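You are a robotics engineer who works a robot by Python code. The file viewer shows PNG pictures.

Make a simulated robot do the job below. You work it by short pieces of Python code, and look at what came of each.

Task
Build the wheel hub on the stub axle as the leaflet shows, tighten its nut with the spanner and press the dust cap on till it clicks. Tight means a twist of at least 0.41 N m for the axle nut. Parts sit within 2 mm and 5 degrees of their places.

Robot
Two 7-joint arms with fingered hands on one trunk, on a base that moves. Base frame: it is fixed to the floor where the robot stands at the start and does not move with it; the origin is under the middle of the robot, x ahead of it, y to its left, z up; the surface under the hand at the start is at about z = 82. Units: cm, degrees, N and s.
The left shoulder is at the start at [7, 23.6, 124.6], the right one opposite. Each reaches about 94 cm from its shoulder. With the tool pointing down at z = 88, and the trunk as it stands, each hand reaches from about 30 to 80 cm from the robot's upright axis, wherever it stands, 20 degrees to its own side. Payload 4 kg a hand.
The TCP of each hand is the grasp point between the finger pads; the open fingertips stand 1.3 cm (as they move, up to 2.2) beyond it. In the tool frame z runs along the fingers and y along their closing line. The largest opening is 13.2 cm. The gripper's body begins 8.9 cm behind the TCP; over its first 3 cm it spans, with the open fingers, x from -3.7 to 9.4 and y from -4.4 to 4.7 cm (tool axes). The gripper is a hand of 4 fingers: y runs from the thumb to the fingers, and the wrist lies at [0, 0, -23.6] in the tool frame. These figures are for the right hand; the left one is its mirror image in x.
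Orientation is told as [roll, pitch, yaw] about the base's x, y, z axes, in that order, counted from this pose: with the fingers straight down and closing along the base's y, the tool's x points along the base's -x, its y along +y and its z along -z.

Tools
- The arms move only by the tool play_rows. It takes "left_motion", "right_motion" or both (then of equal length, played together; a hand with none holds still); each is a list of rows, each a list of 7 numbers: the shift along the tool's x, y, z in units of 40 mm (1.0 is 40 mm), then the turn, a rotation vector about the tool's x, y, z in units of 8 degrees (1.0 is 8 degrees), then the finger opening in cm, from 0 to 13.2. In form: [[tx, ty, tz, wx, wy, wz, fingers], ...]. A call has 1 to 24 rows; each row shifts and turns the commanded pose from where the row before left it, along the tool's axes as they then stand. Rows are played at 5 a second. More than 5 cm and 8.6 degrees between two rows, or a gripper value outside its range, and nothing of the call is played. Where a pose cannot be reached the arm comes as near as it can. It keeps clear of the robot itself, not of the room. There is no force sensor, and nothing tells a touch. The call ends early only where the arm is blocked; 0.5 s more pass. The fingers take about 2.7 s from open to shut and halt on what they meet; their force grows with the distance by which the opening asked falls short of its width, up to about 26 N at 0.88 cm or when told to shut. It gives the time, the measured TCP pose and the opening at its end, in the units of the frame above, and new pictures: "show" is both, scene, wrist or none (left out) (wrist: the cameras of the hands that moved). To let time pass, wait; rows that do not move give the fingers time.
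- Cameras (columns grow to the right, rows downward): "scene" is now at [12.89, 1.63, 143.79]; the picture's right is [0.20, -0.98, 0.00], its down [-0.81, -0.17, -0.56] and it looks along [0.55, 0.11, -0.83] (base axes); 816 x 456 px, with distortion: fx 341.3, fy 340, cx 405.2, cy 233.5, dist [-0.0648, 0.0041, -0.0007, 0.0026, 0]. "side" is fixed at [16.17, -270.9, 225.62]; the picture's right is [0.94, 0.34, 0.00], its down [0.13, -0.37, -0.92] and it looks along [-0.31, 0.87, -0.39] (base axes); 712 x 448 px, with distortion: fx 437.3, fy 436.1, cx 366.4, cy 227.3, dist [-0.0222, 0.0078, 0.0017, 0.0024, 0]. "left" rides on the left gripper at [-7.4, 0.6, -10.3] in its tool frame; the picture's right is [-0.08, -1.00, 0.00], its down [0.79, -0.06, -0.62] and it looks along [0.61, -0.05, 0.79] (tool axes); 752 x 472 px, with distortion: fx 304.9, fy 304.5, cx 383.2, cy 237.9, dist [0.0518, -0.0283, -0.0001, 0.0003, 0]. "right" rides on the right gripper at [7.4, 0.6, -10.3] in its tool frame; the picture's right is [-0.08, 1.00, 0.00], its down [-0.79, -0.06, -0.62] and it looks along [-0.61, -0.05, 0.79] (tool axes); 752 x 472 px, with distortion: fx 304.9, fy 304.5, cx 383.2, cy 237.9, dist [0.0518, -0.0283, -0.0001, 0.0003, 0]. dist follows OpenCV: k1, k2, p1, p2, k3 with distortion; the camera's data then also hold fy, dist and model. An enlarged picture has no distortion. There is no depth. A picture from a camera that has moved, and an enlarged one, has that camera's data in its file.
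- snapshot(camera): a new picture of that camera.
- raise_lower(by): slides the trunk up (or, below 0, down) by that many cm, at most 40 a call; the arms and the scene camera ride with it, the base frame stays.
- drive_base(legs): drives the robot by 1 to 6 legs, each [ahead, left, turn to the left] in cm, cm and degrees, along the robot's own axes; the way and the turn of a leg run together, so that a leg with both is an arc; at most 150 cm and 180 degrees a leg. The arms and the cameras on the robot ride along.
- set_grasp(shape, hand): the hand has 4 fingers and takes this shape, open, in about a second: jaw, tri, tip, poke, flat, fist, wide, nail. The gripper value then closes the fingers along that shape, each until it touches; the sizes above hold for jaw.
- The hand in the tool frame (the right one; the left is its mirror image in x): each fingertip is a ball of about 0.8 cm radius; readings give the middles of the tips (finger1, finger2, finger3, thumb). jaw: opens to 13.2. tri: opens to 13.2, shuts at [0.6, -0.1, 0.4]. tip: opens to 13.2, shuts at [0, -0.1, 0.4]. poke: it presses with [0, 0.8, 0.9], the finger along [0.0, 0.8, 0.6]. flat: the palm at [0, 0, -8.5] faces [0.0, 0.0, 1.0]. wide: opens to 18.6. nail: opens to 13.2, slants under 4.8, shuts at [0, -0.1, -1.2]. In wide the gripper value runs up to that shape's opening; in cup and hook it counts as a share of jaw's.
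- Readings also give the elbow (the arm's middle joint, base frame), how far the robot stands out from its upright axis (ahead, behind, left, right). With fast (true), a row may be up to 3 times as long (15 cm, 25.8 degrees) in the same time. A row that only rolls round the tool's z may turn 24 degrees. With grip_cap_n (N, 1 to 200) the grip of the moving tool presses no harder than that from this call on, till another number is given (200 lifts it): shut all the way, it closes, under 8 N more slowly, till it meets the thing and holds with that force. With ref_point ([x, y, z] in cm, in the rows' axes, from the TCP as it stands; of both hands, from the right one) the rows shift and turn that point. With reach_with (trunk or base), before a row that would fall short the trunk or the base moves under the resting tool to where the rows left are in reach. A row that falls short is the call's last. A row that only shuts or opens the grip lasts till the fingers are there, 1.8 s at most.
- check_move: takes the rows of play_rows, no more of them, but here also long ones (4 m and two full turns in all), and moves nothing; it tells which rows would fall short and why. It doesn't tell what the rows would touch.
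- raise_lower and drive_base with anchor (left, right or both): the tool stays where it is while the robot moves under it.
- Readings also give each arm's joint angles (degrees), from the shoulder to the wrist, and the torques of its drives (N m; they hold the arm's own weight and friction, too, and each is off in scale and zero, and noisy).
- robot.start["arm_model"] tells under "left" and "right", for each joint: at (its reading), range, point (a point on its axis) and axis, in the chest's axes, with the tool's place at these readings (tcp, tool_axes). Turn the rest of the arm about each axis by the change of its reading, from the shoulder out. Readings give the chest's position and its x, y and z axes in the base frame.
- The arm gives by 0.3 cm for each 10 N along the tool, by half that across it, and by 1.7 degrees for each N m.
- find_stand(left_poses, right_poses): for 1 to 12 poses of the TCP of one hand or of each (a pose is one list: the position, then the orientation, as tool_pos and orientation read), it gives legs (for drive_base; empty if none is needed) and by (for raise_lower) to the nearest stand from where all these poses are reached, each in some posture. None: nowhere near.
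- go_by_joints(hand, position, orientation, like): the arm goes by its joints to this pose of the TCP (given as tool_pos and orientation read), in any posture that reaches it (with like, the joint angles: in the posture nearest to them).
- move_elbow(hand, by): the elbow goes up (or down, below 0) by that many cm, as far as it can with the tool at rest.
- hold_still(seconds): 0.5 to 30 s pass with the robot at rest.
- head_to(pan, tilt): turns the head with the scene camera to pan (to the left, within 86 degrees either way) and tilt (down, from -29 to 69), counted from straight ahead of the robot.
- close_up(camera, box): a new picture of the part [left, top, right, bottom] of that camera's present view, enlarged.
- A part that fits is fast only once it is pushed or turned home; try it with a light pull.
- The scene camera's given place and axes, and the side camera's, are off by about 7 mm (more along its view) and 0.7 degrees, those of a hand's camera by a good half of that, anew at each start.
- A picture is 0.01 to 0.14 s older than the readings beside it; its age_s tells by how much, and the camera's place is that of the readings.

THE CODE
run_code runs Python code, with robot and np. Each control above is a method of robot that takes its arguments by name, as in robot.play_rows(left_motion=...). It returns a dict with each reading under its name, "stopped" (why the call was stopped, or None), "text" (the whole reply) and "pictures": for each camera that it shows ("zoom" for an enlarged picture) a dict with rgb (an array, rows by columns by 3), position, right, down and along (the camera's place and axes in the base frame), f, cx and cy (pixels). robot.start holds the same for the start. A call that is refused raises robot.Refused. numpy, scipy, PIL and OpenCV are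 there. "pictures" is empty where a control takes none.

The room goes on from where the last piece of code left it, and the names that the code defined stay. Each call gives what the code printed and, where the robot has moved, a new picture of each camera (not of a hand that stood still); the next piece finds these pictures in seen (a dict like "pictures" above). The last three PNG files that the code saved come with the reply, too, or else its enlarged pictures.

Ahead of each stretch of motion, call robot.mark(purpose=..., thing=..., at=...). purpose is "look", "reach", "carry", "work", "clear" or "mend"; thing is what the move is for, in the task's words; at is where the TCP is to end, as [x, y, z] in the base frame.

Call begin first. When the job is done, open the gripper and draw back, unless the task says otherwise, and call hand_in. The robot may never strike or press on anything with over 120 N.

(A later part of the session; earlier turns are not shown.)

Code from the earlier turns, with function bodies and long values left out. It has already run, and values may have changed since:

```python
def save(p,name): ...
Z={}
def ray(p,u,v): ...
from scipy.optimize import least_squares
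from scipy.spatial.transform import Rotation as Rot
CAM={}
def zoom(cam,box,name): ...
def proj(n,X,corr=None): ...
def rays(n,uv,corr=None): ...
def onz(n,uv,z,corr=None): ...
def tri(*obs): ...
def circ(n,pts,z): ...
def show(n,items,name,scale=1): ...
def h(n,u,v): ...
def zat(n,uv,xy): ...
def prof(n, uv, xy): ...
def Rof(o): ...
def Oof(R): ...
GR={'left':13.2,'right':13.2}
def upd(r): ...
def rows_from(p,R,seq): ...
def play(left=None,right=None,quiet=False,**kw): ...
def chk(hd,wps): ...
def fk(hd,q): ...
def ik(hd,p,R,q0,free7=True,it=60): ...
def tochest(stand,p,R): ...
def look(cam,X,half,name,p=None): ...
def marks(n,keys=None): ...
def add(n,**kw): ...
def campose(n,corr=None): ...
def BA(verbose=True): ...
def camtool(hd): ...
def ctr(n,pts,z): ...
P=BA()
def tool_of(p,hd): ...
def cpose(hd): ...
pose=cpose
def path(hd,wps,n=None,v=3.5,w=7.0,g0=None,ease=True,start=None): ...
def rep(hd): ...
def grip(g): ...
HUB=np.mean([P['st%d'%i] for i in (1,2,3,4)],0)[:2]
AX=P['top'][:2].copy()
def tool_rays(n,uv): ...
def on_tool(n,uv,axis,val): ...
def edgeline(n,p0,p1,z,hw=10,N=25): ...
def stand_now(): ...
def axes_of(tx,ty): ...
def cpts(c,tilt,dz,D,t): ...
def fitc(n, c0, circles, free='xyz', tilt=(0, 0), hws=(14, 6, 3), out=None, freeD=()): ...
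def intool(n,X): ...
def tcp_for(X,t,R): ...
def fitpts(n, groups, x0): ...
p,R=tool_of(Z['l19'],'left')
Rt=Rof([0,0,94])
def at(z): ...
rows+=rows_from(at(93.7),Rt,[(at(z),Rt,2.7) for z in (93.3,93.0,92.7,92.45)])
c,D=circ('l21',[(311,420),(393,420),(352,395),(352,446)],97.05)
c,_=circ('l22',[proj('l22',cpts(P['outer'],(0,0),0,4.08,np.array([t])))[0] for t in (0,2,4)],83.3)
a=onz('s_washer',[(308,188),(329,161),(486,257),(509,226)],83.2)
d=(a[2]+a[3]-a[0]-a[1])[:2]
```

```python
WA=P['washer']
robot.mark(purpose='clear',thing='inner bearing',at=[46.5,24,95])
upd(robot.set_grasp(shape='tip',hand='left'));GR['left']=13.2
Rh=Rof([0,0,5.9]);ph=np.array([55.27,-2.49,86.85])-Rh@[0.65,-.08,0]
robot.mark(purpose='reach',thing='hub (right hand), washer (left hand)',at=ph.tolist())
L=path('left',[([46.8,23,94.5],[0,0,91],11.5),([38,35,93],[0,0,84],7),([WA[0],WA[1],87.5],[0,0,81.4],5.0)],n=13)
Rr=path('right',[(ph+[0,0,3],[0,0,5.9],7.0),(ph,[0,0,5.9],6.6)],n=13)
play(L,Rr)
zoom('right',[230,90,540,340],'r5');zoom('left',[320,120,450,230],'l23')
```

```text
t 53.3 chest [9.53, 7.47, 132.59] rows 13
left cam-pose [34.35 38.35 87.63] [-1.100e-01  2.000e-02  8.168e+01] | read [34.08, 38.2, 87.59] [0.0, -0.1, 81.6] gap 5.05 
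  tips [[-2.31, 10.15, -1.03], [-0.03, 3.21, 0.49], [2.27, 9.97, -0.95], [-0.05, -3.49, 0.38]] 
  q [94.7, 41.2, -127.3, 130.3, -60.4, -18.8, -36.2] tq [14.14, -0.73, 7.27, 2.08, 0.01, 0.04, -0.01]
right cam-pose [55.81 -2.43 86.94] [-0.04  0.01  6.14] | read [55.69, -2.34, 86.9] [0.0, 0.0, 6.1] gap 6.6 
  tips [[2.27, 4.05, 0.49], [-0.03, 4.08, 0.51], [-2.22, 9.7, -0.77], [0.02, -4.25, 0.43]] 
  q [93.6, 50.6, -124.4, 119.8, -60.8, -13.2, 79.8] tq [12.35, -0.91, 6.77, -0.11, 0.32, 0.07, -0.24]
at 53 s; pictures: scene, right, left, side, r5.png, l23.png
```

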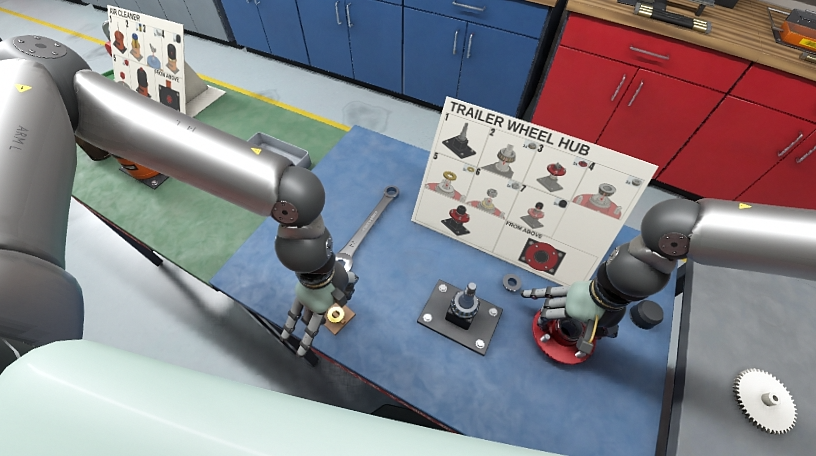

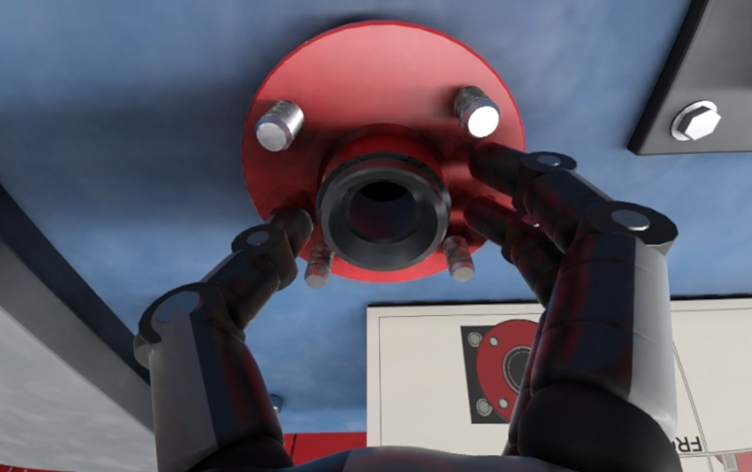

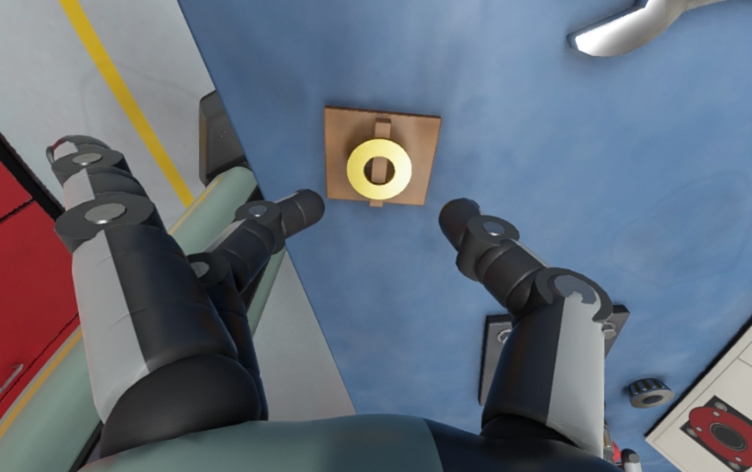

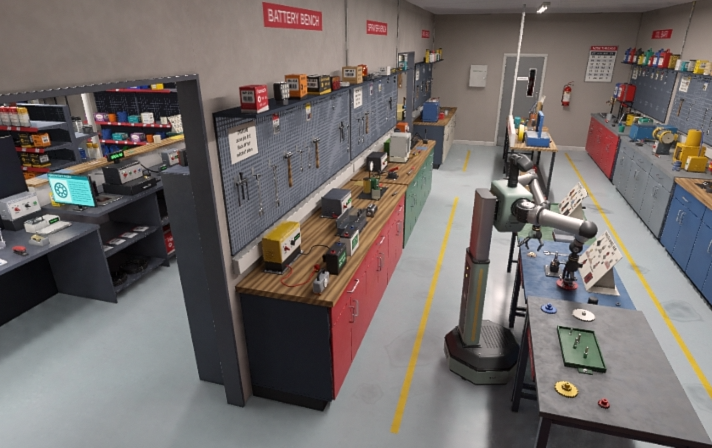

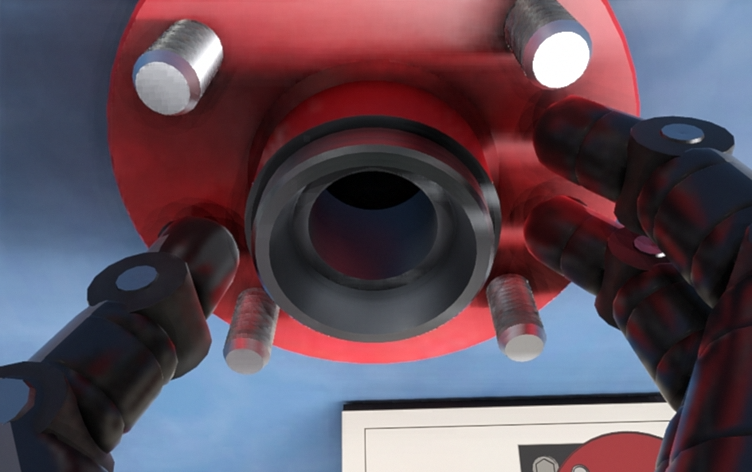

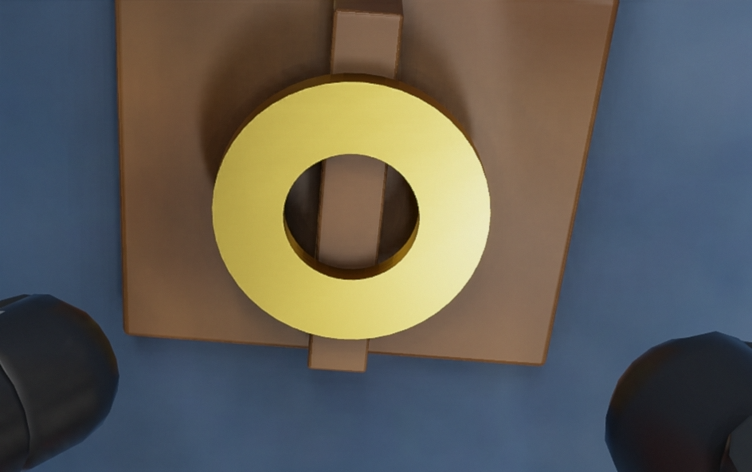

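```python
def stud_uv(n,uv,z):
    X=onz(n,uv,z)
    import io,contextlib
    with contextlib.redirect_stdout(io.StringIO()): x=fitc(n,X,[(0,.92)],'xy',freeD=[0],hws=(6,3))
    return proj(n,x[:3]),x[5]
def hubpose(n,uvs,z):
    # uvs for studs at 45,-45,135,-135 deg (None = hidden)
    A=np.radians([45,-45,135,-135]);M=np.c_[4.91*np.cos(A),4.91*np.sin(A),np.zeros(4)]
    ok=[i for i,u in enumerate(uvs) if u is not None];U=np.array([stud_uv(n,uvs[i],z)[0] for i in ok])
    c=onz(n,U,z).mean(0)
    def f(x): return (proj(n,x[:3]+M[ok]@(axes_of(*x[3:5])@Rot.from_euler('z',x[5],degrees=True).as_matrix()).T)-U).ravel()
    s=least_squares(f,np.r_[c,0,0,5]);print(n,'hub',s.x.round(2),'res',np.abs(s.fun).max().round(2),'in tool',intool(n,s.x[:3]) if CAM[n] in('left','right') else '');return s.x
xh=hubpose('r4',[(519,391),(253,408),(534,88),(200,114)],87.1)
xh=hubpose('r5',[(523,347),(245,361),(560,59),(162,88)],87.1)
robot.mark(purpose='carry',thing='hub onto the stub axle',at=[48.9,16.9,93.2])
play(right=grip(0)+grip(0)+[[0,0,-d/4,0,0,0,0] for d in (.25,.45,.5,.4)],grip_cap_n=200)
zoom('right',[230,90,540,340],'r6');look('side',[55,-2.5,86],6,'side19');
```

```text
r4 hub [ 5.531e+01 -2.490e+00  8.702e+01  6.000e-02 -1.500e-01  5.590e+00] res 0.09 in tool [0.725 0.027 8.053]
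r5 hub [ 5.532e+01 -2.570e+00  8.714e+01 -3.000e-02 -5.000e-02  5.730e+00] res 0.08 in tool [ 0.494 -0.081 -0.203]
t 55.8 chest [9.45, 7.55, 132.53] rows 6
right cam-pose [55.66 -2.39 88.48] [ 0.02 -0.18  6.03] | read [55.82, -2.54, 88.57] [0.0, -0.2, 6.1] gap 4.35 
  tips [[2.34, 2.83, 0.54], [-0.02, 3.08, 0.48], [-2.31, 7.92, 0.21], [-0.03, -3.15, 0.29]] 
  q [95.3, 51.5, -123.4, 121.7, -62.9, -12.3, 81.1] tq [17.1, -2.34, 10.18, 0.49, 0.3, 0.08, -0.24]
at 56 s; pictures: scene, right, side, r6.png, side19.png
```

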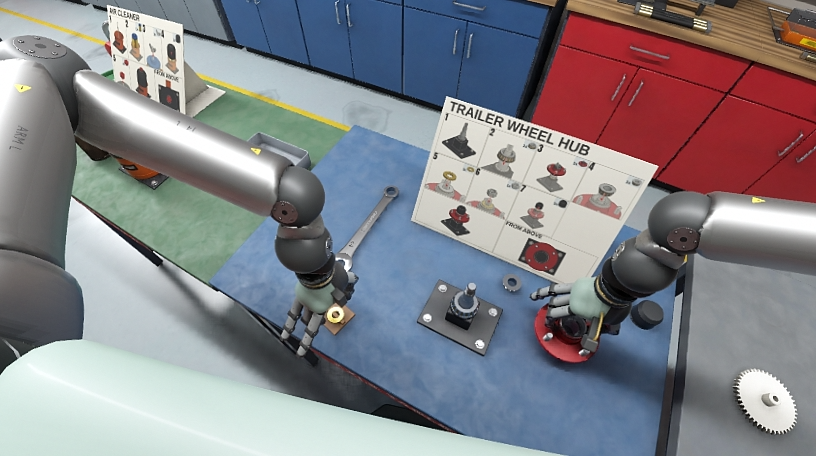

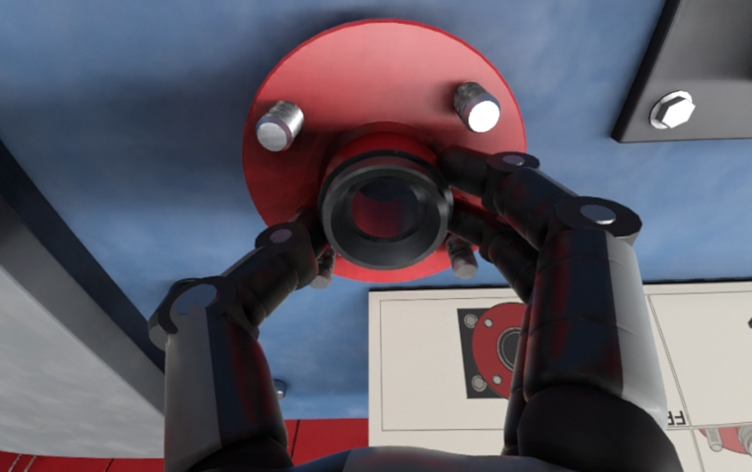

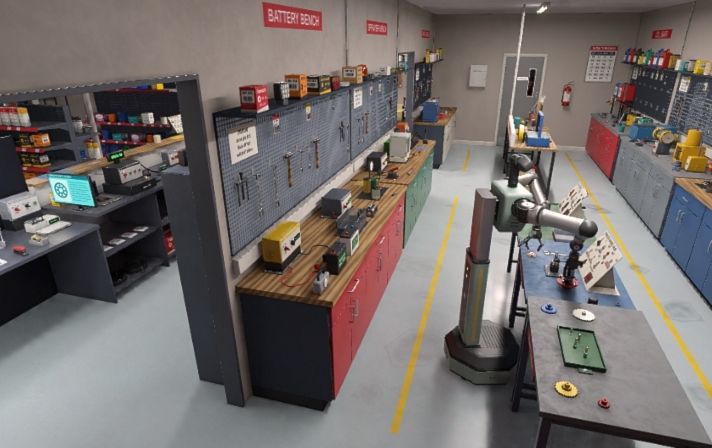

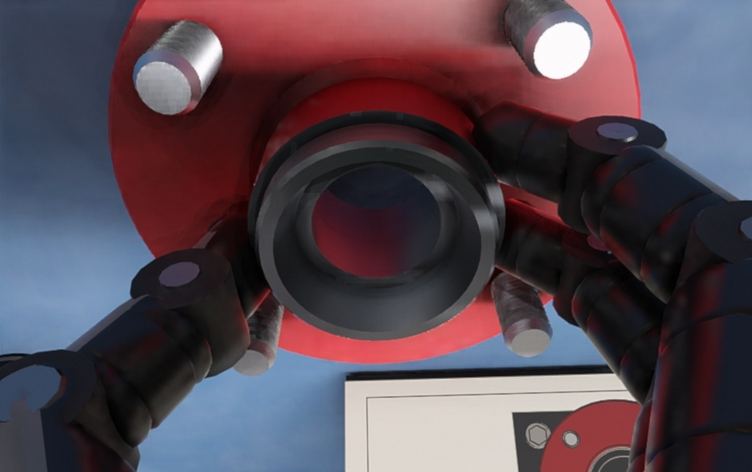

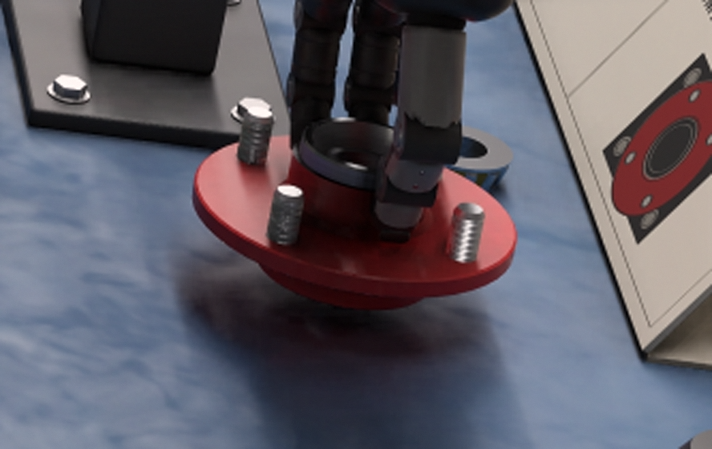

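```python
xh=hubpose('r6',[(529,343),None,(560,49),(161,87)],88.7);th_=intool('r6',xh[:3])
O=[0,0,4.3];Rt=Rof(O);tg=tcp_for([AX[0],AX[1],103.2],th_,Rt)
rows=path('right',[([55.2,-1,95.5],[0,0,5.7],0),([52.8,6,102.7],[0,0,5],0),([50.2,13,103.7],O,0),(tg,O,0)],v=2.5)
print(robot.check_move(right_motion=rows)['text'][:100])
play(right=rows)
zoom('right',[230,70,540,320],'r7');look('side',[48,17,96],8,'side20');
```

```text
r6 hub [55.1  -2.45 88.68 -0.87 -0.92  6.62] res 0.0 in tool [ 0.561  0.005 -0.2  ]
every row is in reach
right fingertips at the last pose, as now bent (base frame): [[46.6, 19.6, 102
t 59.2 chest [9.52, 7.65, 132.72] rows 14
right cam-pose [ 49.19  17.09 102.92] [-0.09  0.17  4.05] | read [49.19, 17.05, 102.98] [0.0, 0.4, 4.1] gap 4.31 
  tips [[2.34, 2.83, 0.54], [-0.02, 3.08, 0.48], [-2.26, 7.67, 0.28], [-0.01, -3.1, 0.33]] 
  q [109.6, 19.7, -108.3, 120.8, -70.6, 10.1, 116.7] tq [19.78, 1.26, 11.46, -3.53, 0.35, 0.23, -0.22]
at 59 s; pictures: scene, right, side, r7.png, side20.png
```

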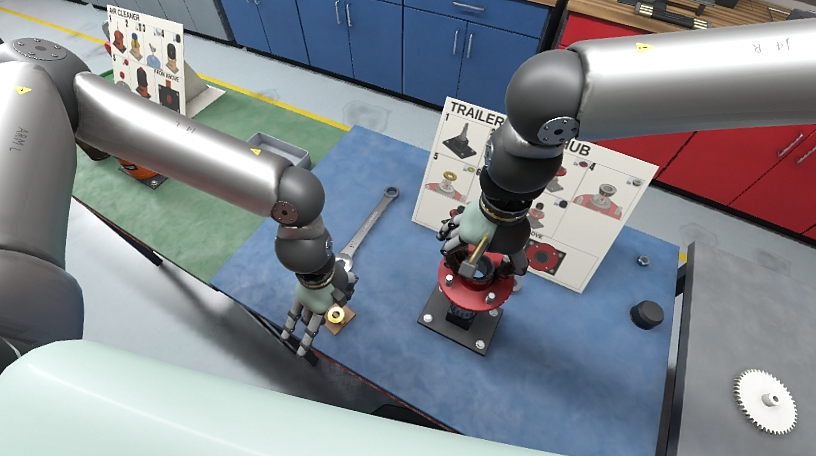

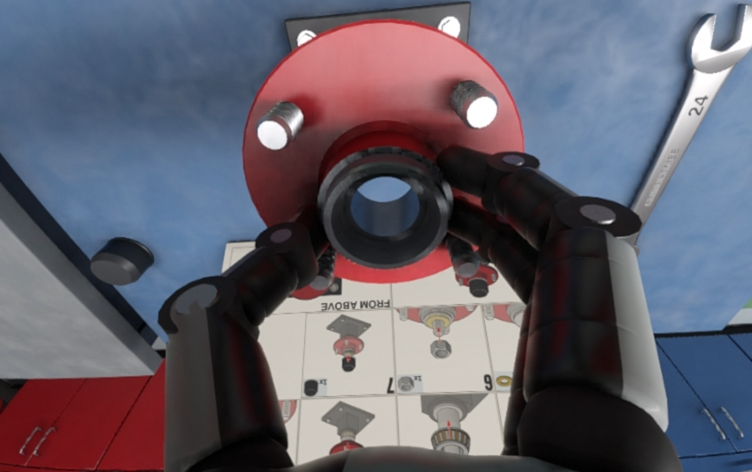

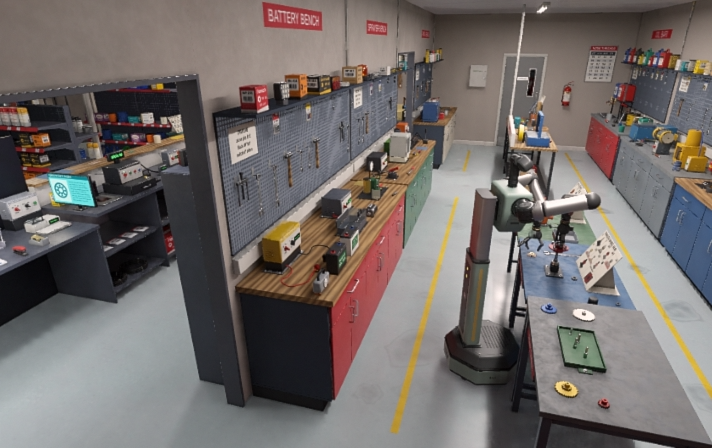

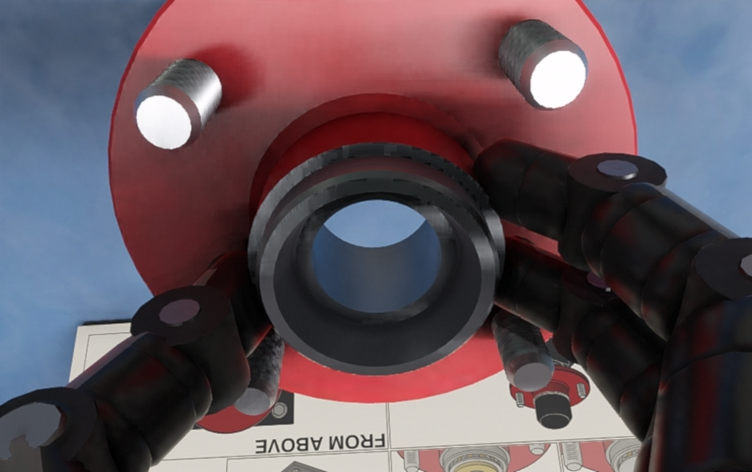

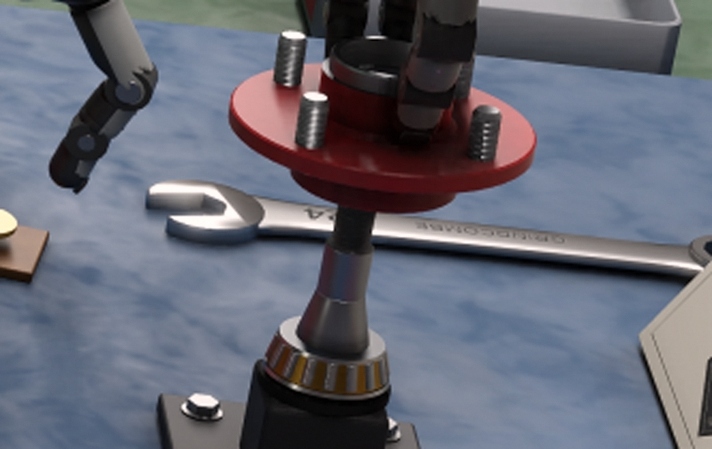

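```python
xh=hubpose('r7',[(532,376),None,(558,79),(163,123)],103.1)
zoom('right',[230,0,540,300],'r8')
xf=fitc('r8',[xh[0],xh[1],xh[2]-2.1],[(0,12.28,[(-15,200),(245,295)])],'xyzab',hws=(8,4,2),out='a.png')
xf0=fitc('r5',[55.32,-2.57,87.14-2.1],[(0,12.28,[(-15,20),(160,200),(245,295)])],'xyz',hws=(8,4,2))
zoom('right',[275,0,485,70],'r9');marks('r9')
look('scene',[48.3,16.9,93],10,'s13');marks('s13')
```

```text
r7 hub [ 48.59  17.06 103.04  -1.58  -2.15   5.21] res 0.0 in tool [ 0.604  0.015 -0.12 ]
r8 c [ 48.686  17.031 100.889] tilt [-1.7 -0.7] D [12.28] med 0.32 N 59
r5 c [55.263 -2.565 84.966] tilt [0. 0.] D [12.28] med 0.04 N 30
r9 {'bnl': [630.0, 174.0], 'bnr': [120.0, 221.0]}
s13 {'st1': [758.0, 257.0], 'st3': [724.0, 386.0], 'outer': [576.0, 158.0], 'top': [413.0, 175.0], 'bnl': [231.0, 300.0], 'bnr': [447.0, 410.0], 'bfl': [295.0, 178.0], 'bfr': [501.0, 277.0]}
at 59 s; pictures: a.png, r9.png, s13.png
```

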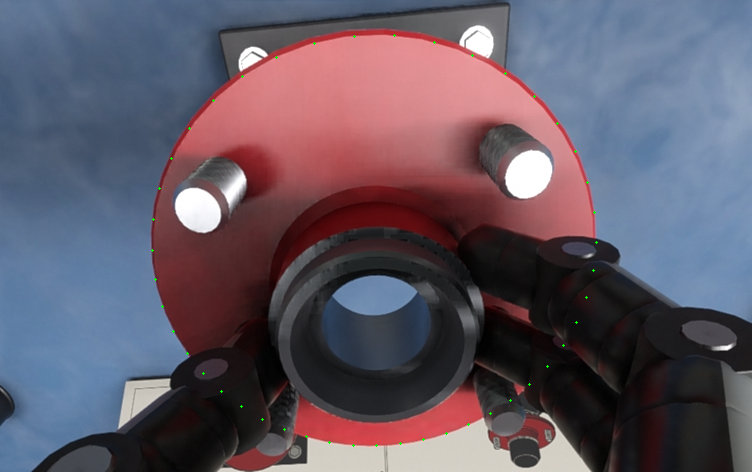

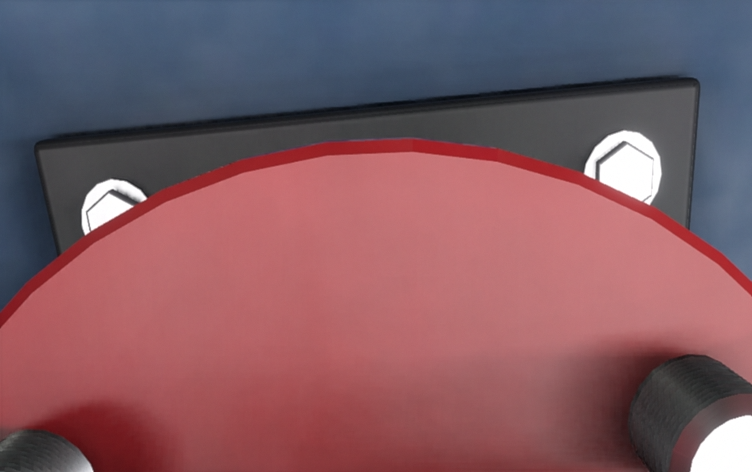

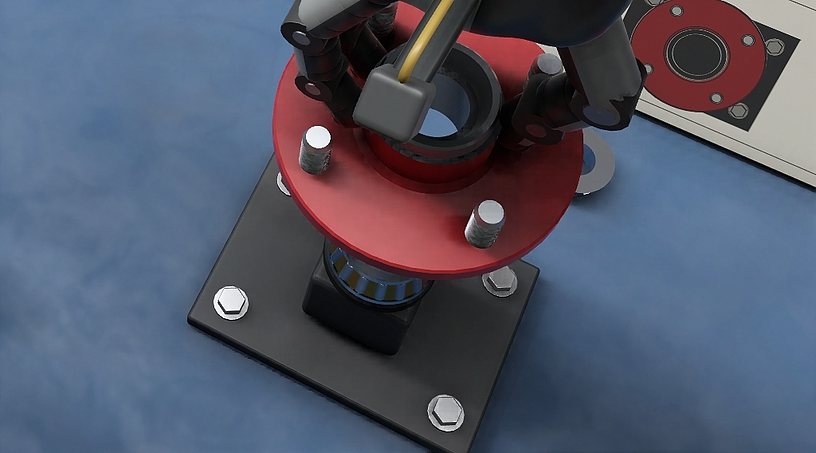

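```python
A_=np.radians([45,-45,135,-135]);MS=np.c_[4.91*np.cos(A_),4.91*np.sin(A_),np.zeros(4)]
def hubmulti(obs,x0):
    def f(x):
        X=x[:3]+MS@(axes_of(*x[3:5])@Rot.from_euler('z',x[5],degrees=True).as_matrix()).T;r=[]
        for n,i,uv in obs:
            o,_=campose(n);r+=list((proj(n,X[i])-uv)*np.linalg.norm(X[i]-o)/Z[n]['f'])
        return np.array(r)
    s=least_squares(f,x0);print('hub',s.x.round(2),'res cm',s.fun.round(2));return s.x
obs=[('s13',2,stud_uv('s13',(318,137),103)[0]),('s13',3,stud_uv('s13',(491,211),103)[0]),('s13',1,(549,64)),('side20',2,(293,35)),('side20',3,(315,97)),('side20',1,(487,110))]
xh2=hubmulti(obs,xh)
bot=xh2[:3]+axes_of(*xh2[3:5])@[0,0,-5.1];print('bottom centre',bot.round(2),'axle',AX)
show('side20',[(AX[0],AX[1],90.0,4.33),(bot[0],bot[1],bot[2],6.6),(xh2[0]+.05,xh2[1],xh2[2]-2.15,12.28)],'a.png',2)
```

```text
hub [ 48.6   17.17 103.05  -1.22  -1.63   5.23] res cm [-0.01  0.01 -0.01  0.02  0.   -0.    0.   -0.   -0.   -0.01  0.02  0.01]
bottom centre [48.75 17.06 97.95] axle [48.27683961 16.84274314]
at 59 s; pictures: a.png
```

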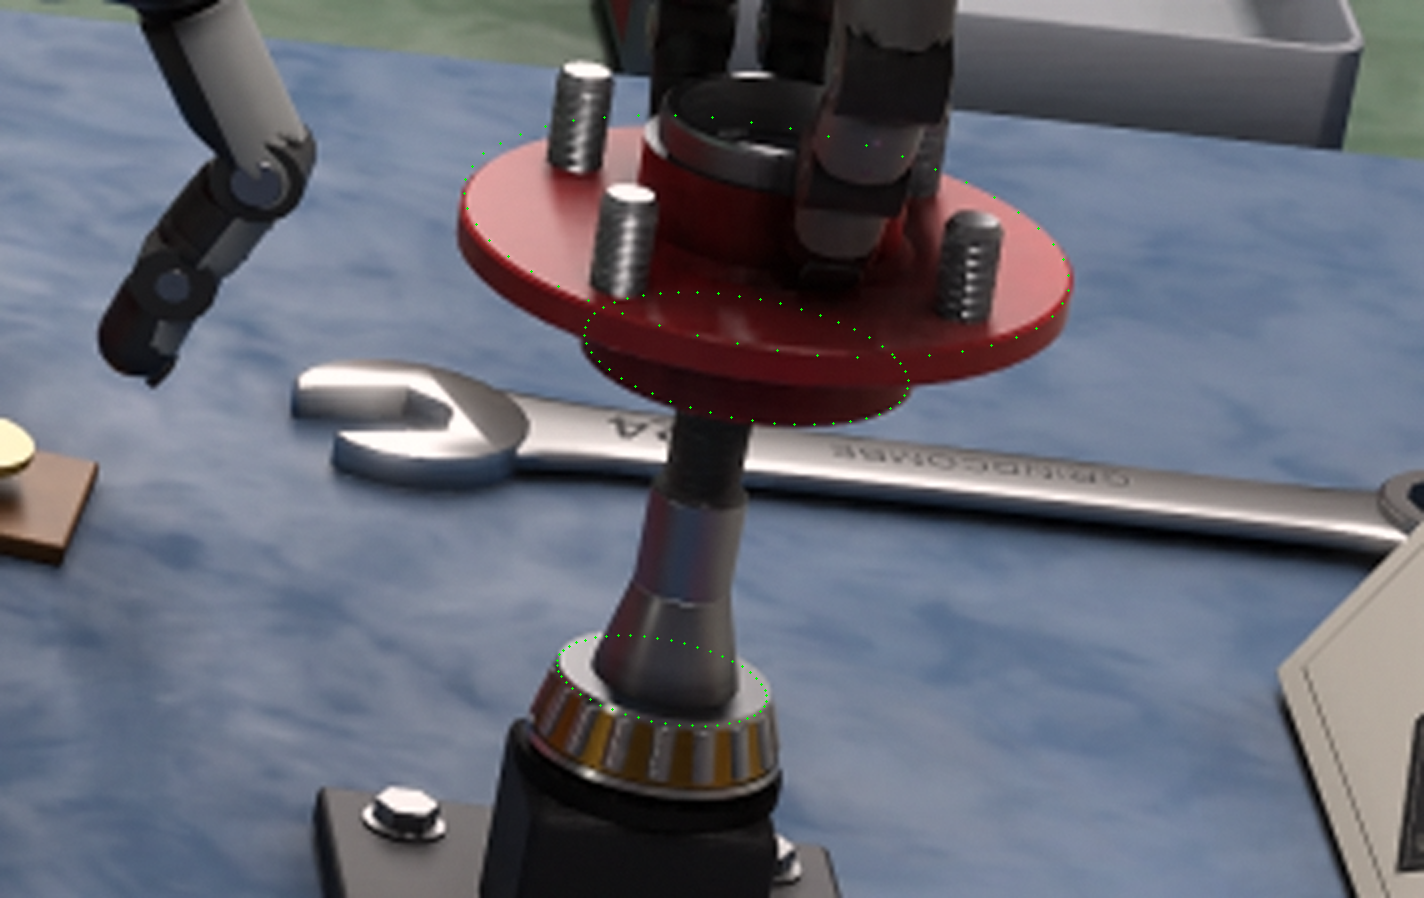

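```python
def objmove(hd,c,targets,g=0,**kw):
    # targets: (new place of point c, world rotation vector in deg)
    p,R=pose(hd);W=[]
    for X,rv in targets:
        Q=Rot.from_rotvec(np.radians(rv)).as_matrix();o=Oof(Q@R)
        W.append((np.array(X)+Q@(p-c),o,g))
    return path(hd,W,start=(p,R),**kw)
rv=[1.3,1.7,-1.2]
play(right=objmove('right',xh2[:3],[([AX[0],AX[1],101.8],rv),([AX[0],AX[1],95.6],rv)],v=1.5))
zoom('right',[230,70,540,320],'r10');look('scene',[48.3,16.9,92],10,'s14');look('side',[48,17,93],7,'side21');marks('s14')
for n in ['r10','s14','side21']: print(n,proj(n,np.r_[AX,95.6]+MS@Rot.from_euler('z',4,degrees=True).as_matrix().T).round().tolist())
```

```text
t 61.1 chest [9.53, 7.66, 132.69] rows 8
right cam-pose [48.86 16.59 95.58] [1.12 1.86 3.05] | read [48.88, 16.59, 95.36] [1.1, 2.0, 3.2] gap 4.31 
  tips [[2.34, 2.83, 0.54], [-0.02, 3.08, 0.48], [-2.26, 7.67, 0.28], [-0.01, -3.1, 0.33]] 
  q [101.4, 19.8, -114.2, 118.4, -65.3, 1.0, 114.0] tq [19.75, 0.53, 11.81, -1.36, 0.58, 0.24, -0.22]
s14 {'st1': [766.0, 249.0], 'st3': [732.0, 379.0], 'outer': [582.0, 148.0], 'top': [417.0, 165.0], 'bnl': [233.0, 292.0], 'bnr': [451.0, 404.0], 'bfl': [297.0, 168.0], 'bfr': [506.0, 269.0]}
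r10 [[542.0, 375.0], [262.0, 397.0], [573.0, 80.0], [181.0, 120.0]]
s14 [[368.0, 82.0], [515.0, 150.0], [303.0, 211.0], [458.0, 286.0]]
side21 [[438.0, 142.0], [458.0, 211.0], [271.0, 124.0], [288.0, 191.0]]
at 61 s; pictures: scene, right, side, r10.png, s14.png, side21.png
```

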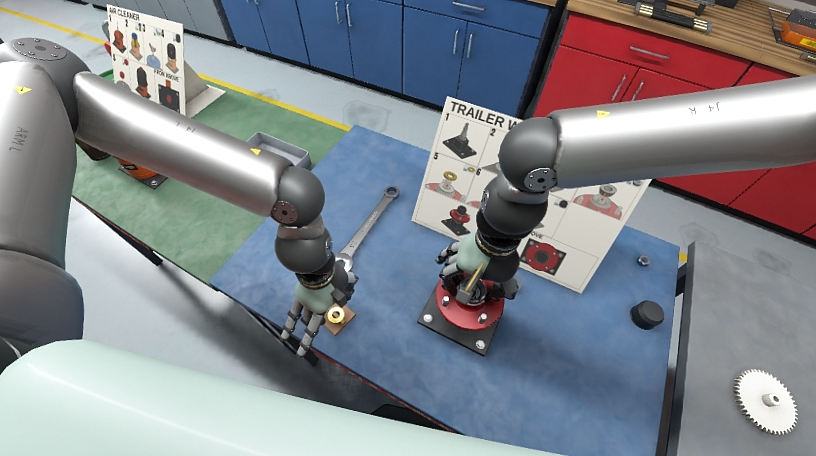

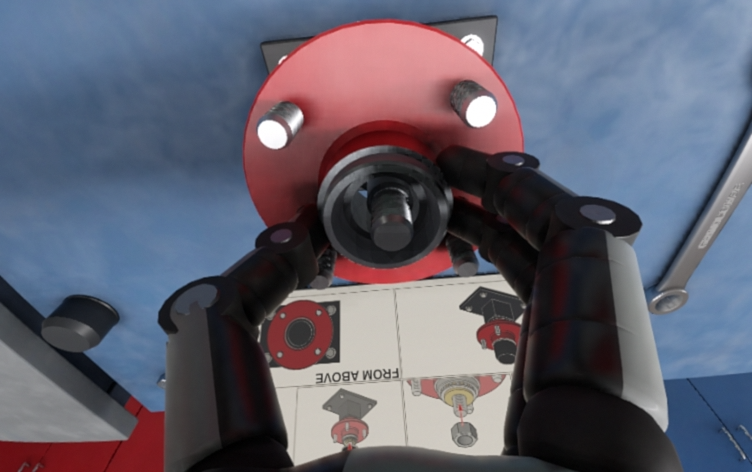

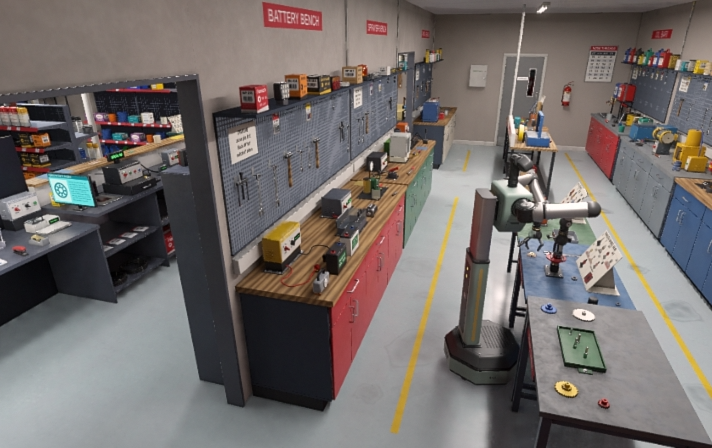

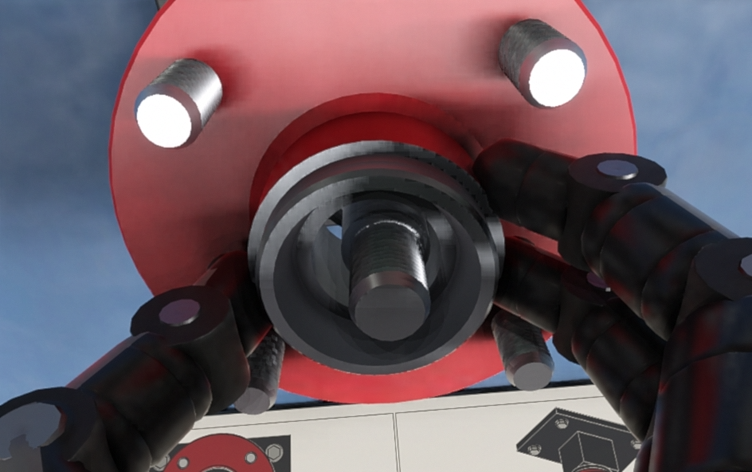

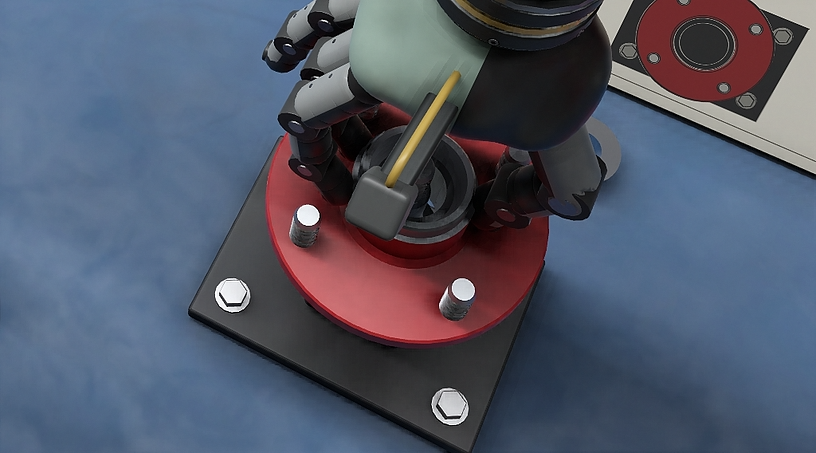

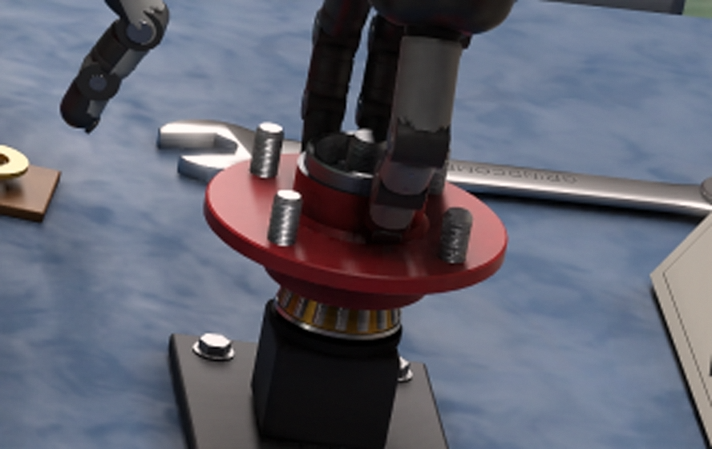

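```python
xh=hubpose('r10',[(533,375),(254,401),(557,77),(164,121)],95.6)
c,D=circ('r10',[(354,313),(426,313),(390,285),(390,341)],97.11)
xa=fitc('r10',[*c,97.11],[(0,1.333)],'xyz',hws=(5,3),out='a.png')
obs=[('s14',2,stud_uv('s14',(308,215),95.6)[0]-[-1,0]),('s14',3,stud_uv('s14',(463,290),95.6)[0]-[-1,0]),('side21',2,(270,127)),('side21',3,(287,195)),('side21',1,(459,214))]
xh2=hubmulti(obs,xh)
```

```text
r10 hub [48.25 16.57 95.68 -0.16 -0.65  4.35] res 0.53 in tool [ 0.612  0.012 -0.086]
r10 c [48.282 16.783 97.251] tilt [0. 0.] D [1.333] med 0.17 N 89
hub [4.827e+01 1.659e+01 9.555e+01 5.000e-02 4.000e-02 4.350e+00] res cm [-0.01  0.01 -0.01  0.05  0.02 -0.    0.06 -0.01 -0.02 -0.  ]
at 61 s; pictures: a.png
```

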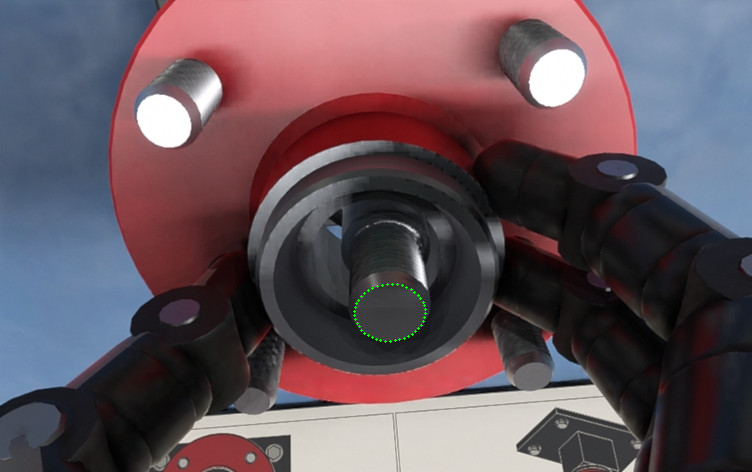

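```python
p,R=pose('right');d=np.array([.02,.19,0])
play(right=rows_from(p,R,[(p+d+[0,0,-dz],R,0) for dz in (.25,.7,1.15,1.5,1.8,2.0)]))
zoom('right',[230,70,540,340],'r11');look('scene',[48.3,16.9,92],10,'s15');look('side',[48,17,92],5,'side22');marks('s15')
for n in ['r11','s15','side22']: print(n,proj(n,np.r_[AX,93.55]+MS@Rot.from_euler('z',4,degrees=True).as_matrix().T).round().tolist())
```

```text
t 62.5 chest [9.51, 7.65, 132.7] rows 6
right cam-pose [48.79 16.74 93.79] [1.3  1.76 3.24] | read [48.85, 16.75, 93.79] [1.3, 1.9, 3.2] gap 4.31 
  tips [[2.34, 2.83, 0.54], [-0.02, 3.08, 0.48], [-2.26, 7.67, 0.28], [-0.01, -3.1, 0.33]] 
  q [99.3, 19.1, -115.2, 116.7, -64.4, -0.8, 112.9] tq [17.93, -0.59, 10.37, -1.18, 0.63, 0.31, -0.21]
s15 {'st1': [765.0, 249.0], 'st3': [731.0, 379.0], 'outer': [582.0, 148.0], 'top': [417.0, 165.0], 'bnl': [233.0, 292.0], 'bnr': [451.0, 403.0], 'bfl': [297.0, 168.0], 'bfr': [506.0, 268.0]}
r11 [[520.0, 343.0], [266.0, 363.0], [546.0, 75.0], [192.0, 111.0]]
s15 [[361.0, 103.0], [505.0, 170.0], [298.0, 229.0], [448.0, 303.0]]
side22 [[434.0, 162.0], [454.0, 231.0], [267.0, 143.0], [284.0, 211.0]]
at 63 s; pictures: scene, right, side, r11.png, s15.png, side22.png
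```

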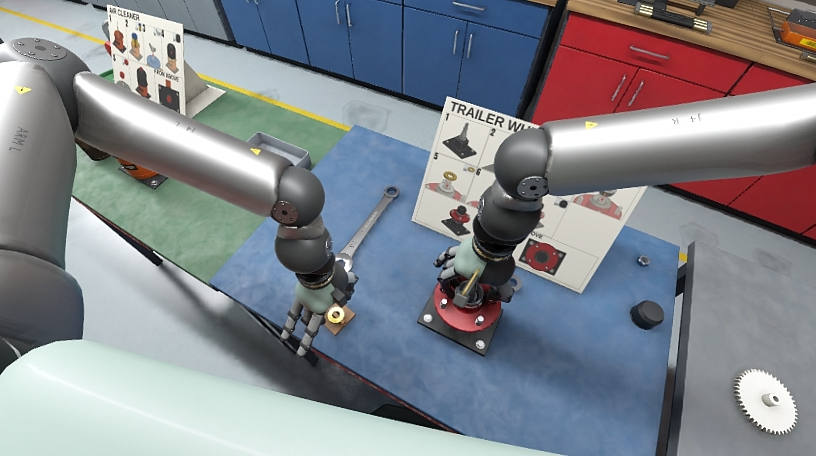

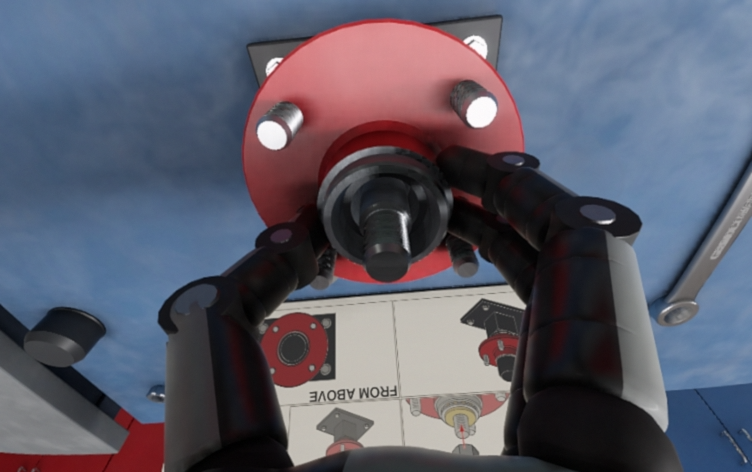

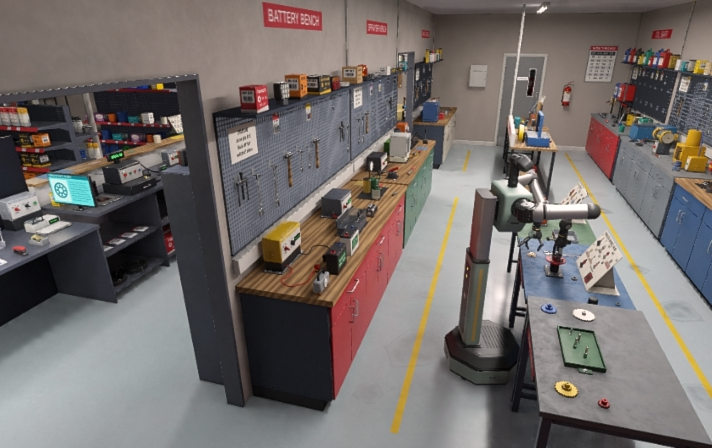

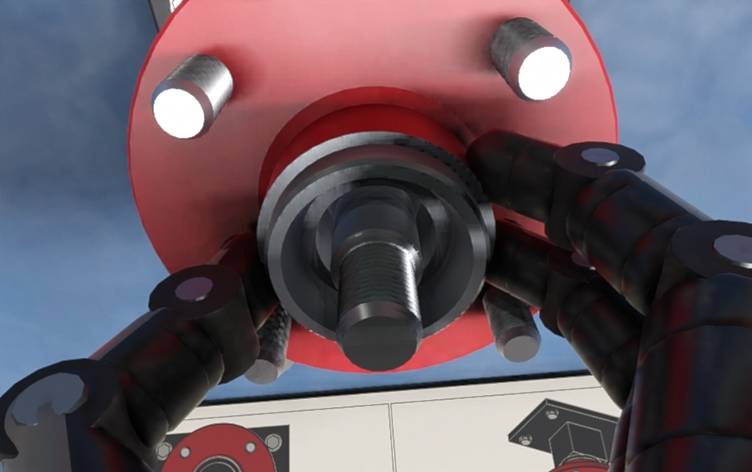

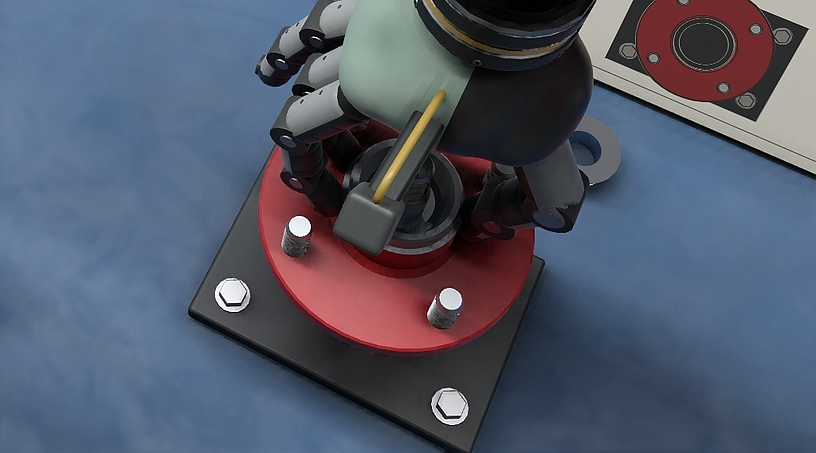

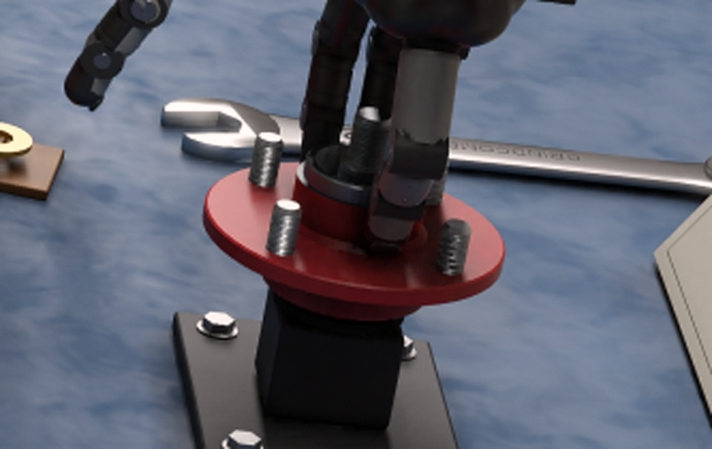

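```python
robot.mark(purpose='clear',thing='hub',at=[48.8,16.7,93.7])
play(right=grip(6.3))
zoom('right',[230,70,540,340],'r12');look('side',[48,17,92],5,'side23')
xh=hubpose('r12',[(520,348),(262,371),(544,72),(179,112)],93.85)
c,D=circ('r12',[(345,345),(416,345),(380,317),(380,372)],97.11)
xa=fitc('r12',[*c,97.11],[(0,1.333)],'xyz',hws=(8,4,2),out='a.png')
```

```text
t 64.2 chest [9.49, 7.63, 132.5] rows 1
right cam-pose [48.82 16.77 93.66] [1.27 1.92 3.2 ] | read [48.71, 16.84, 93.6] [1.3, 2.0, 3.2] gap 6.34 
  tips [[2.25, 3.84, 0.53], [-0.02, 4.0, 0.55], [-2.36, 9.95, -0.87], [-0.02, -4.17, 0.39]] 
  q [99.0, 19.2, -115.3, 116.5, -64.3, -0.8, 112.6] tq [16.24, -0.28, 7.96, -1.13, 0.29, 0.15, -0.18]
r12 hub [48.21 16.77 93.89 -1.47 -0.62  4.46] res 0.55 in tool [ 0.611  0.036 -0.211]
r12 c [47.153 16.756 98.208] tilt [0. 0.] D [1.333] med 0.48 N 90
at 64 s; pictures: scene, right, side, r12.png, side23.png, a.png
```

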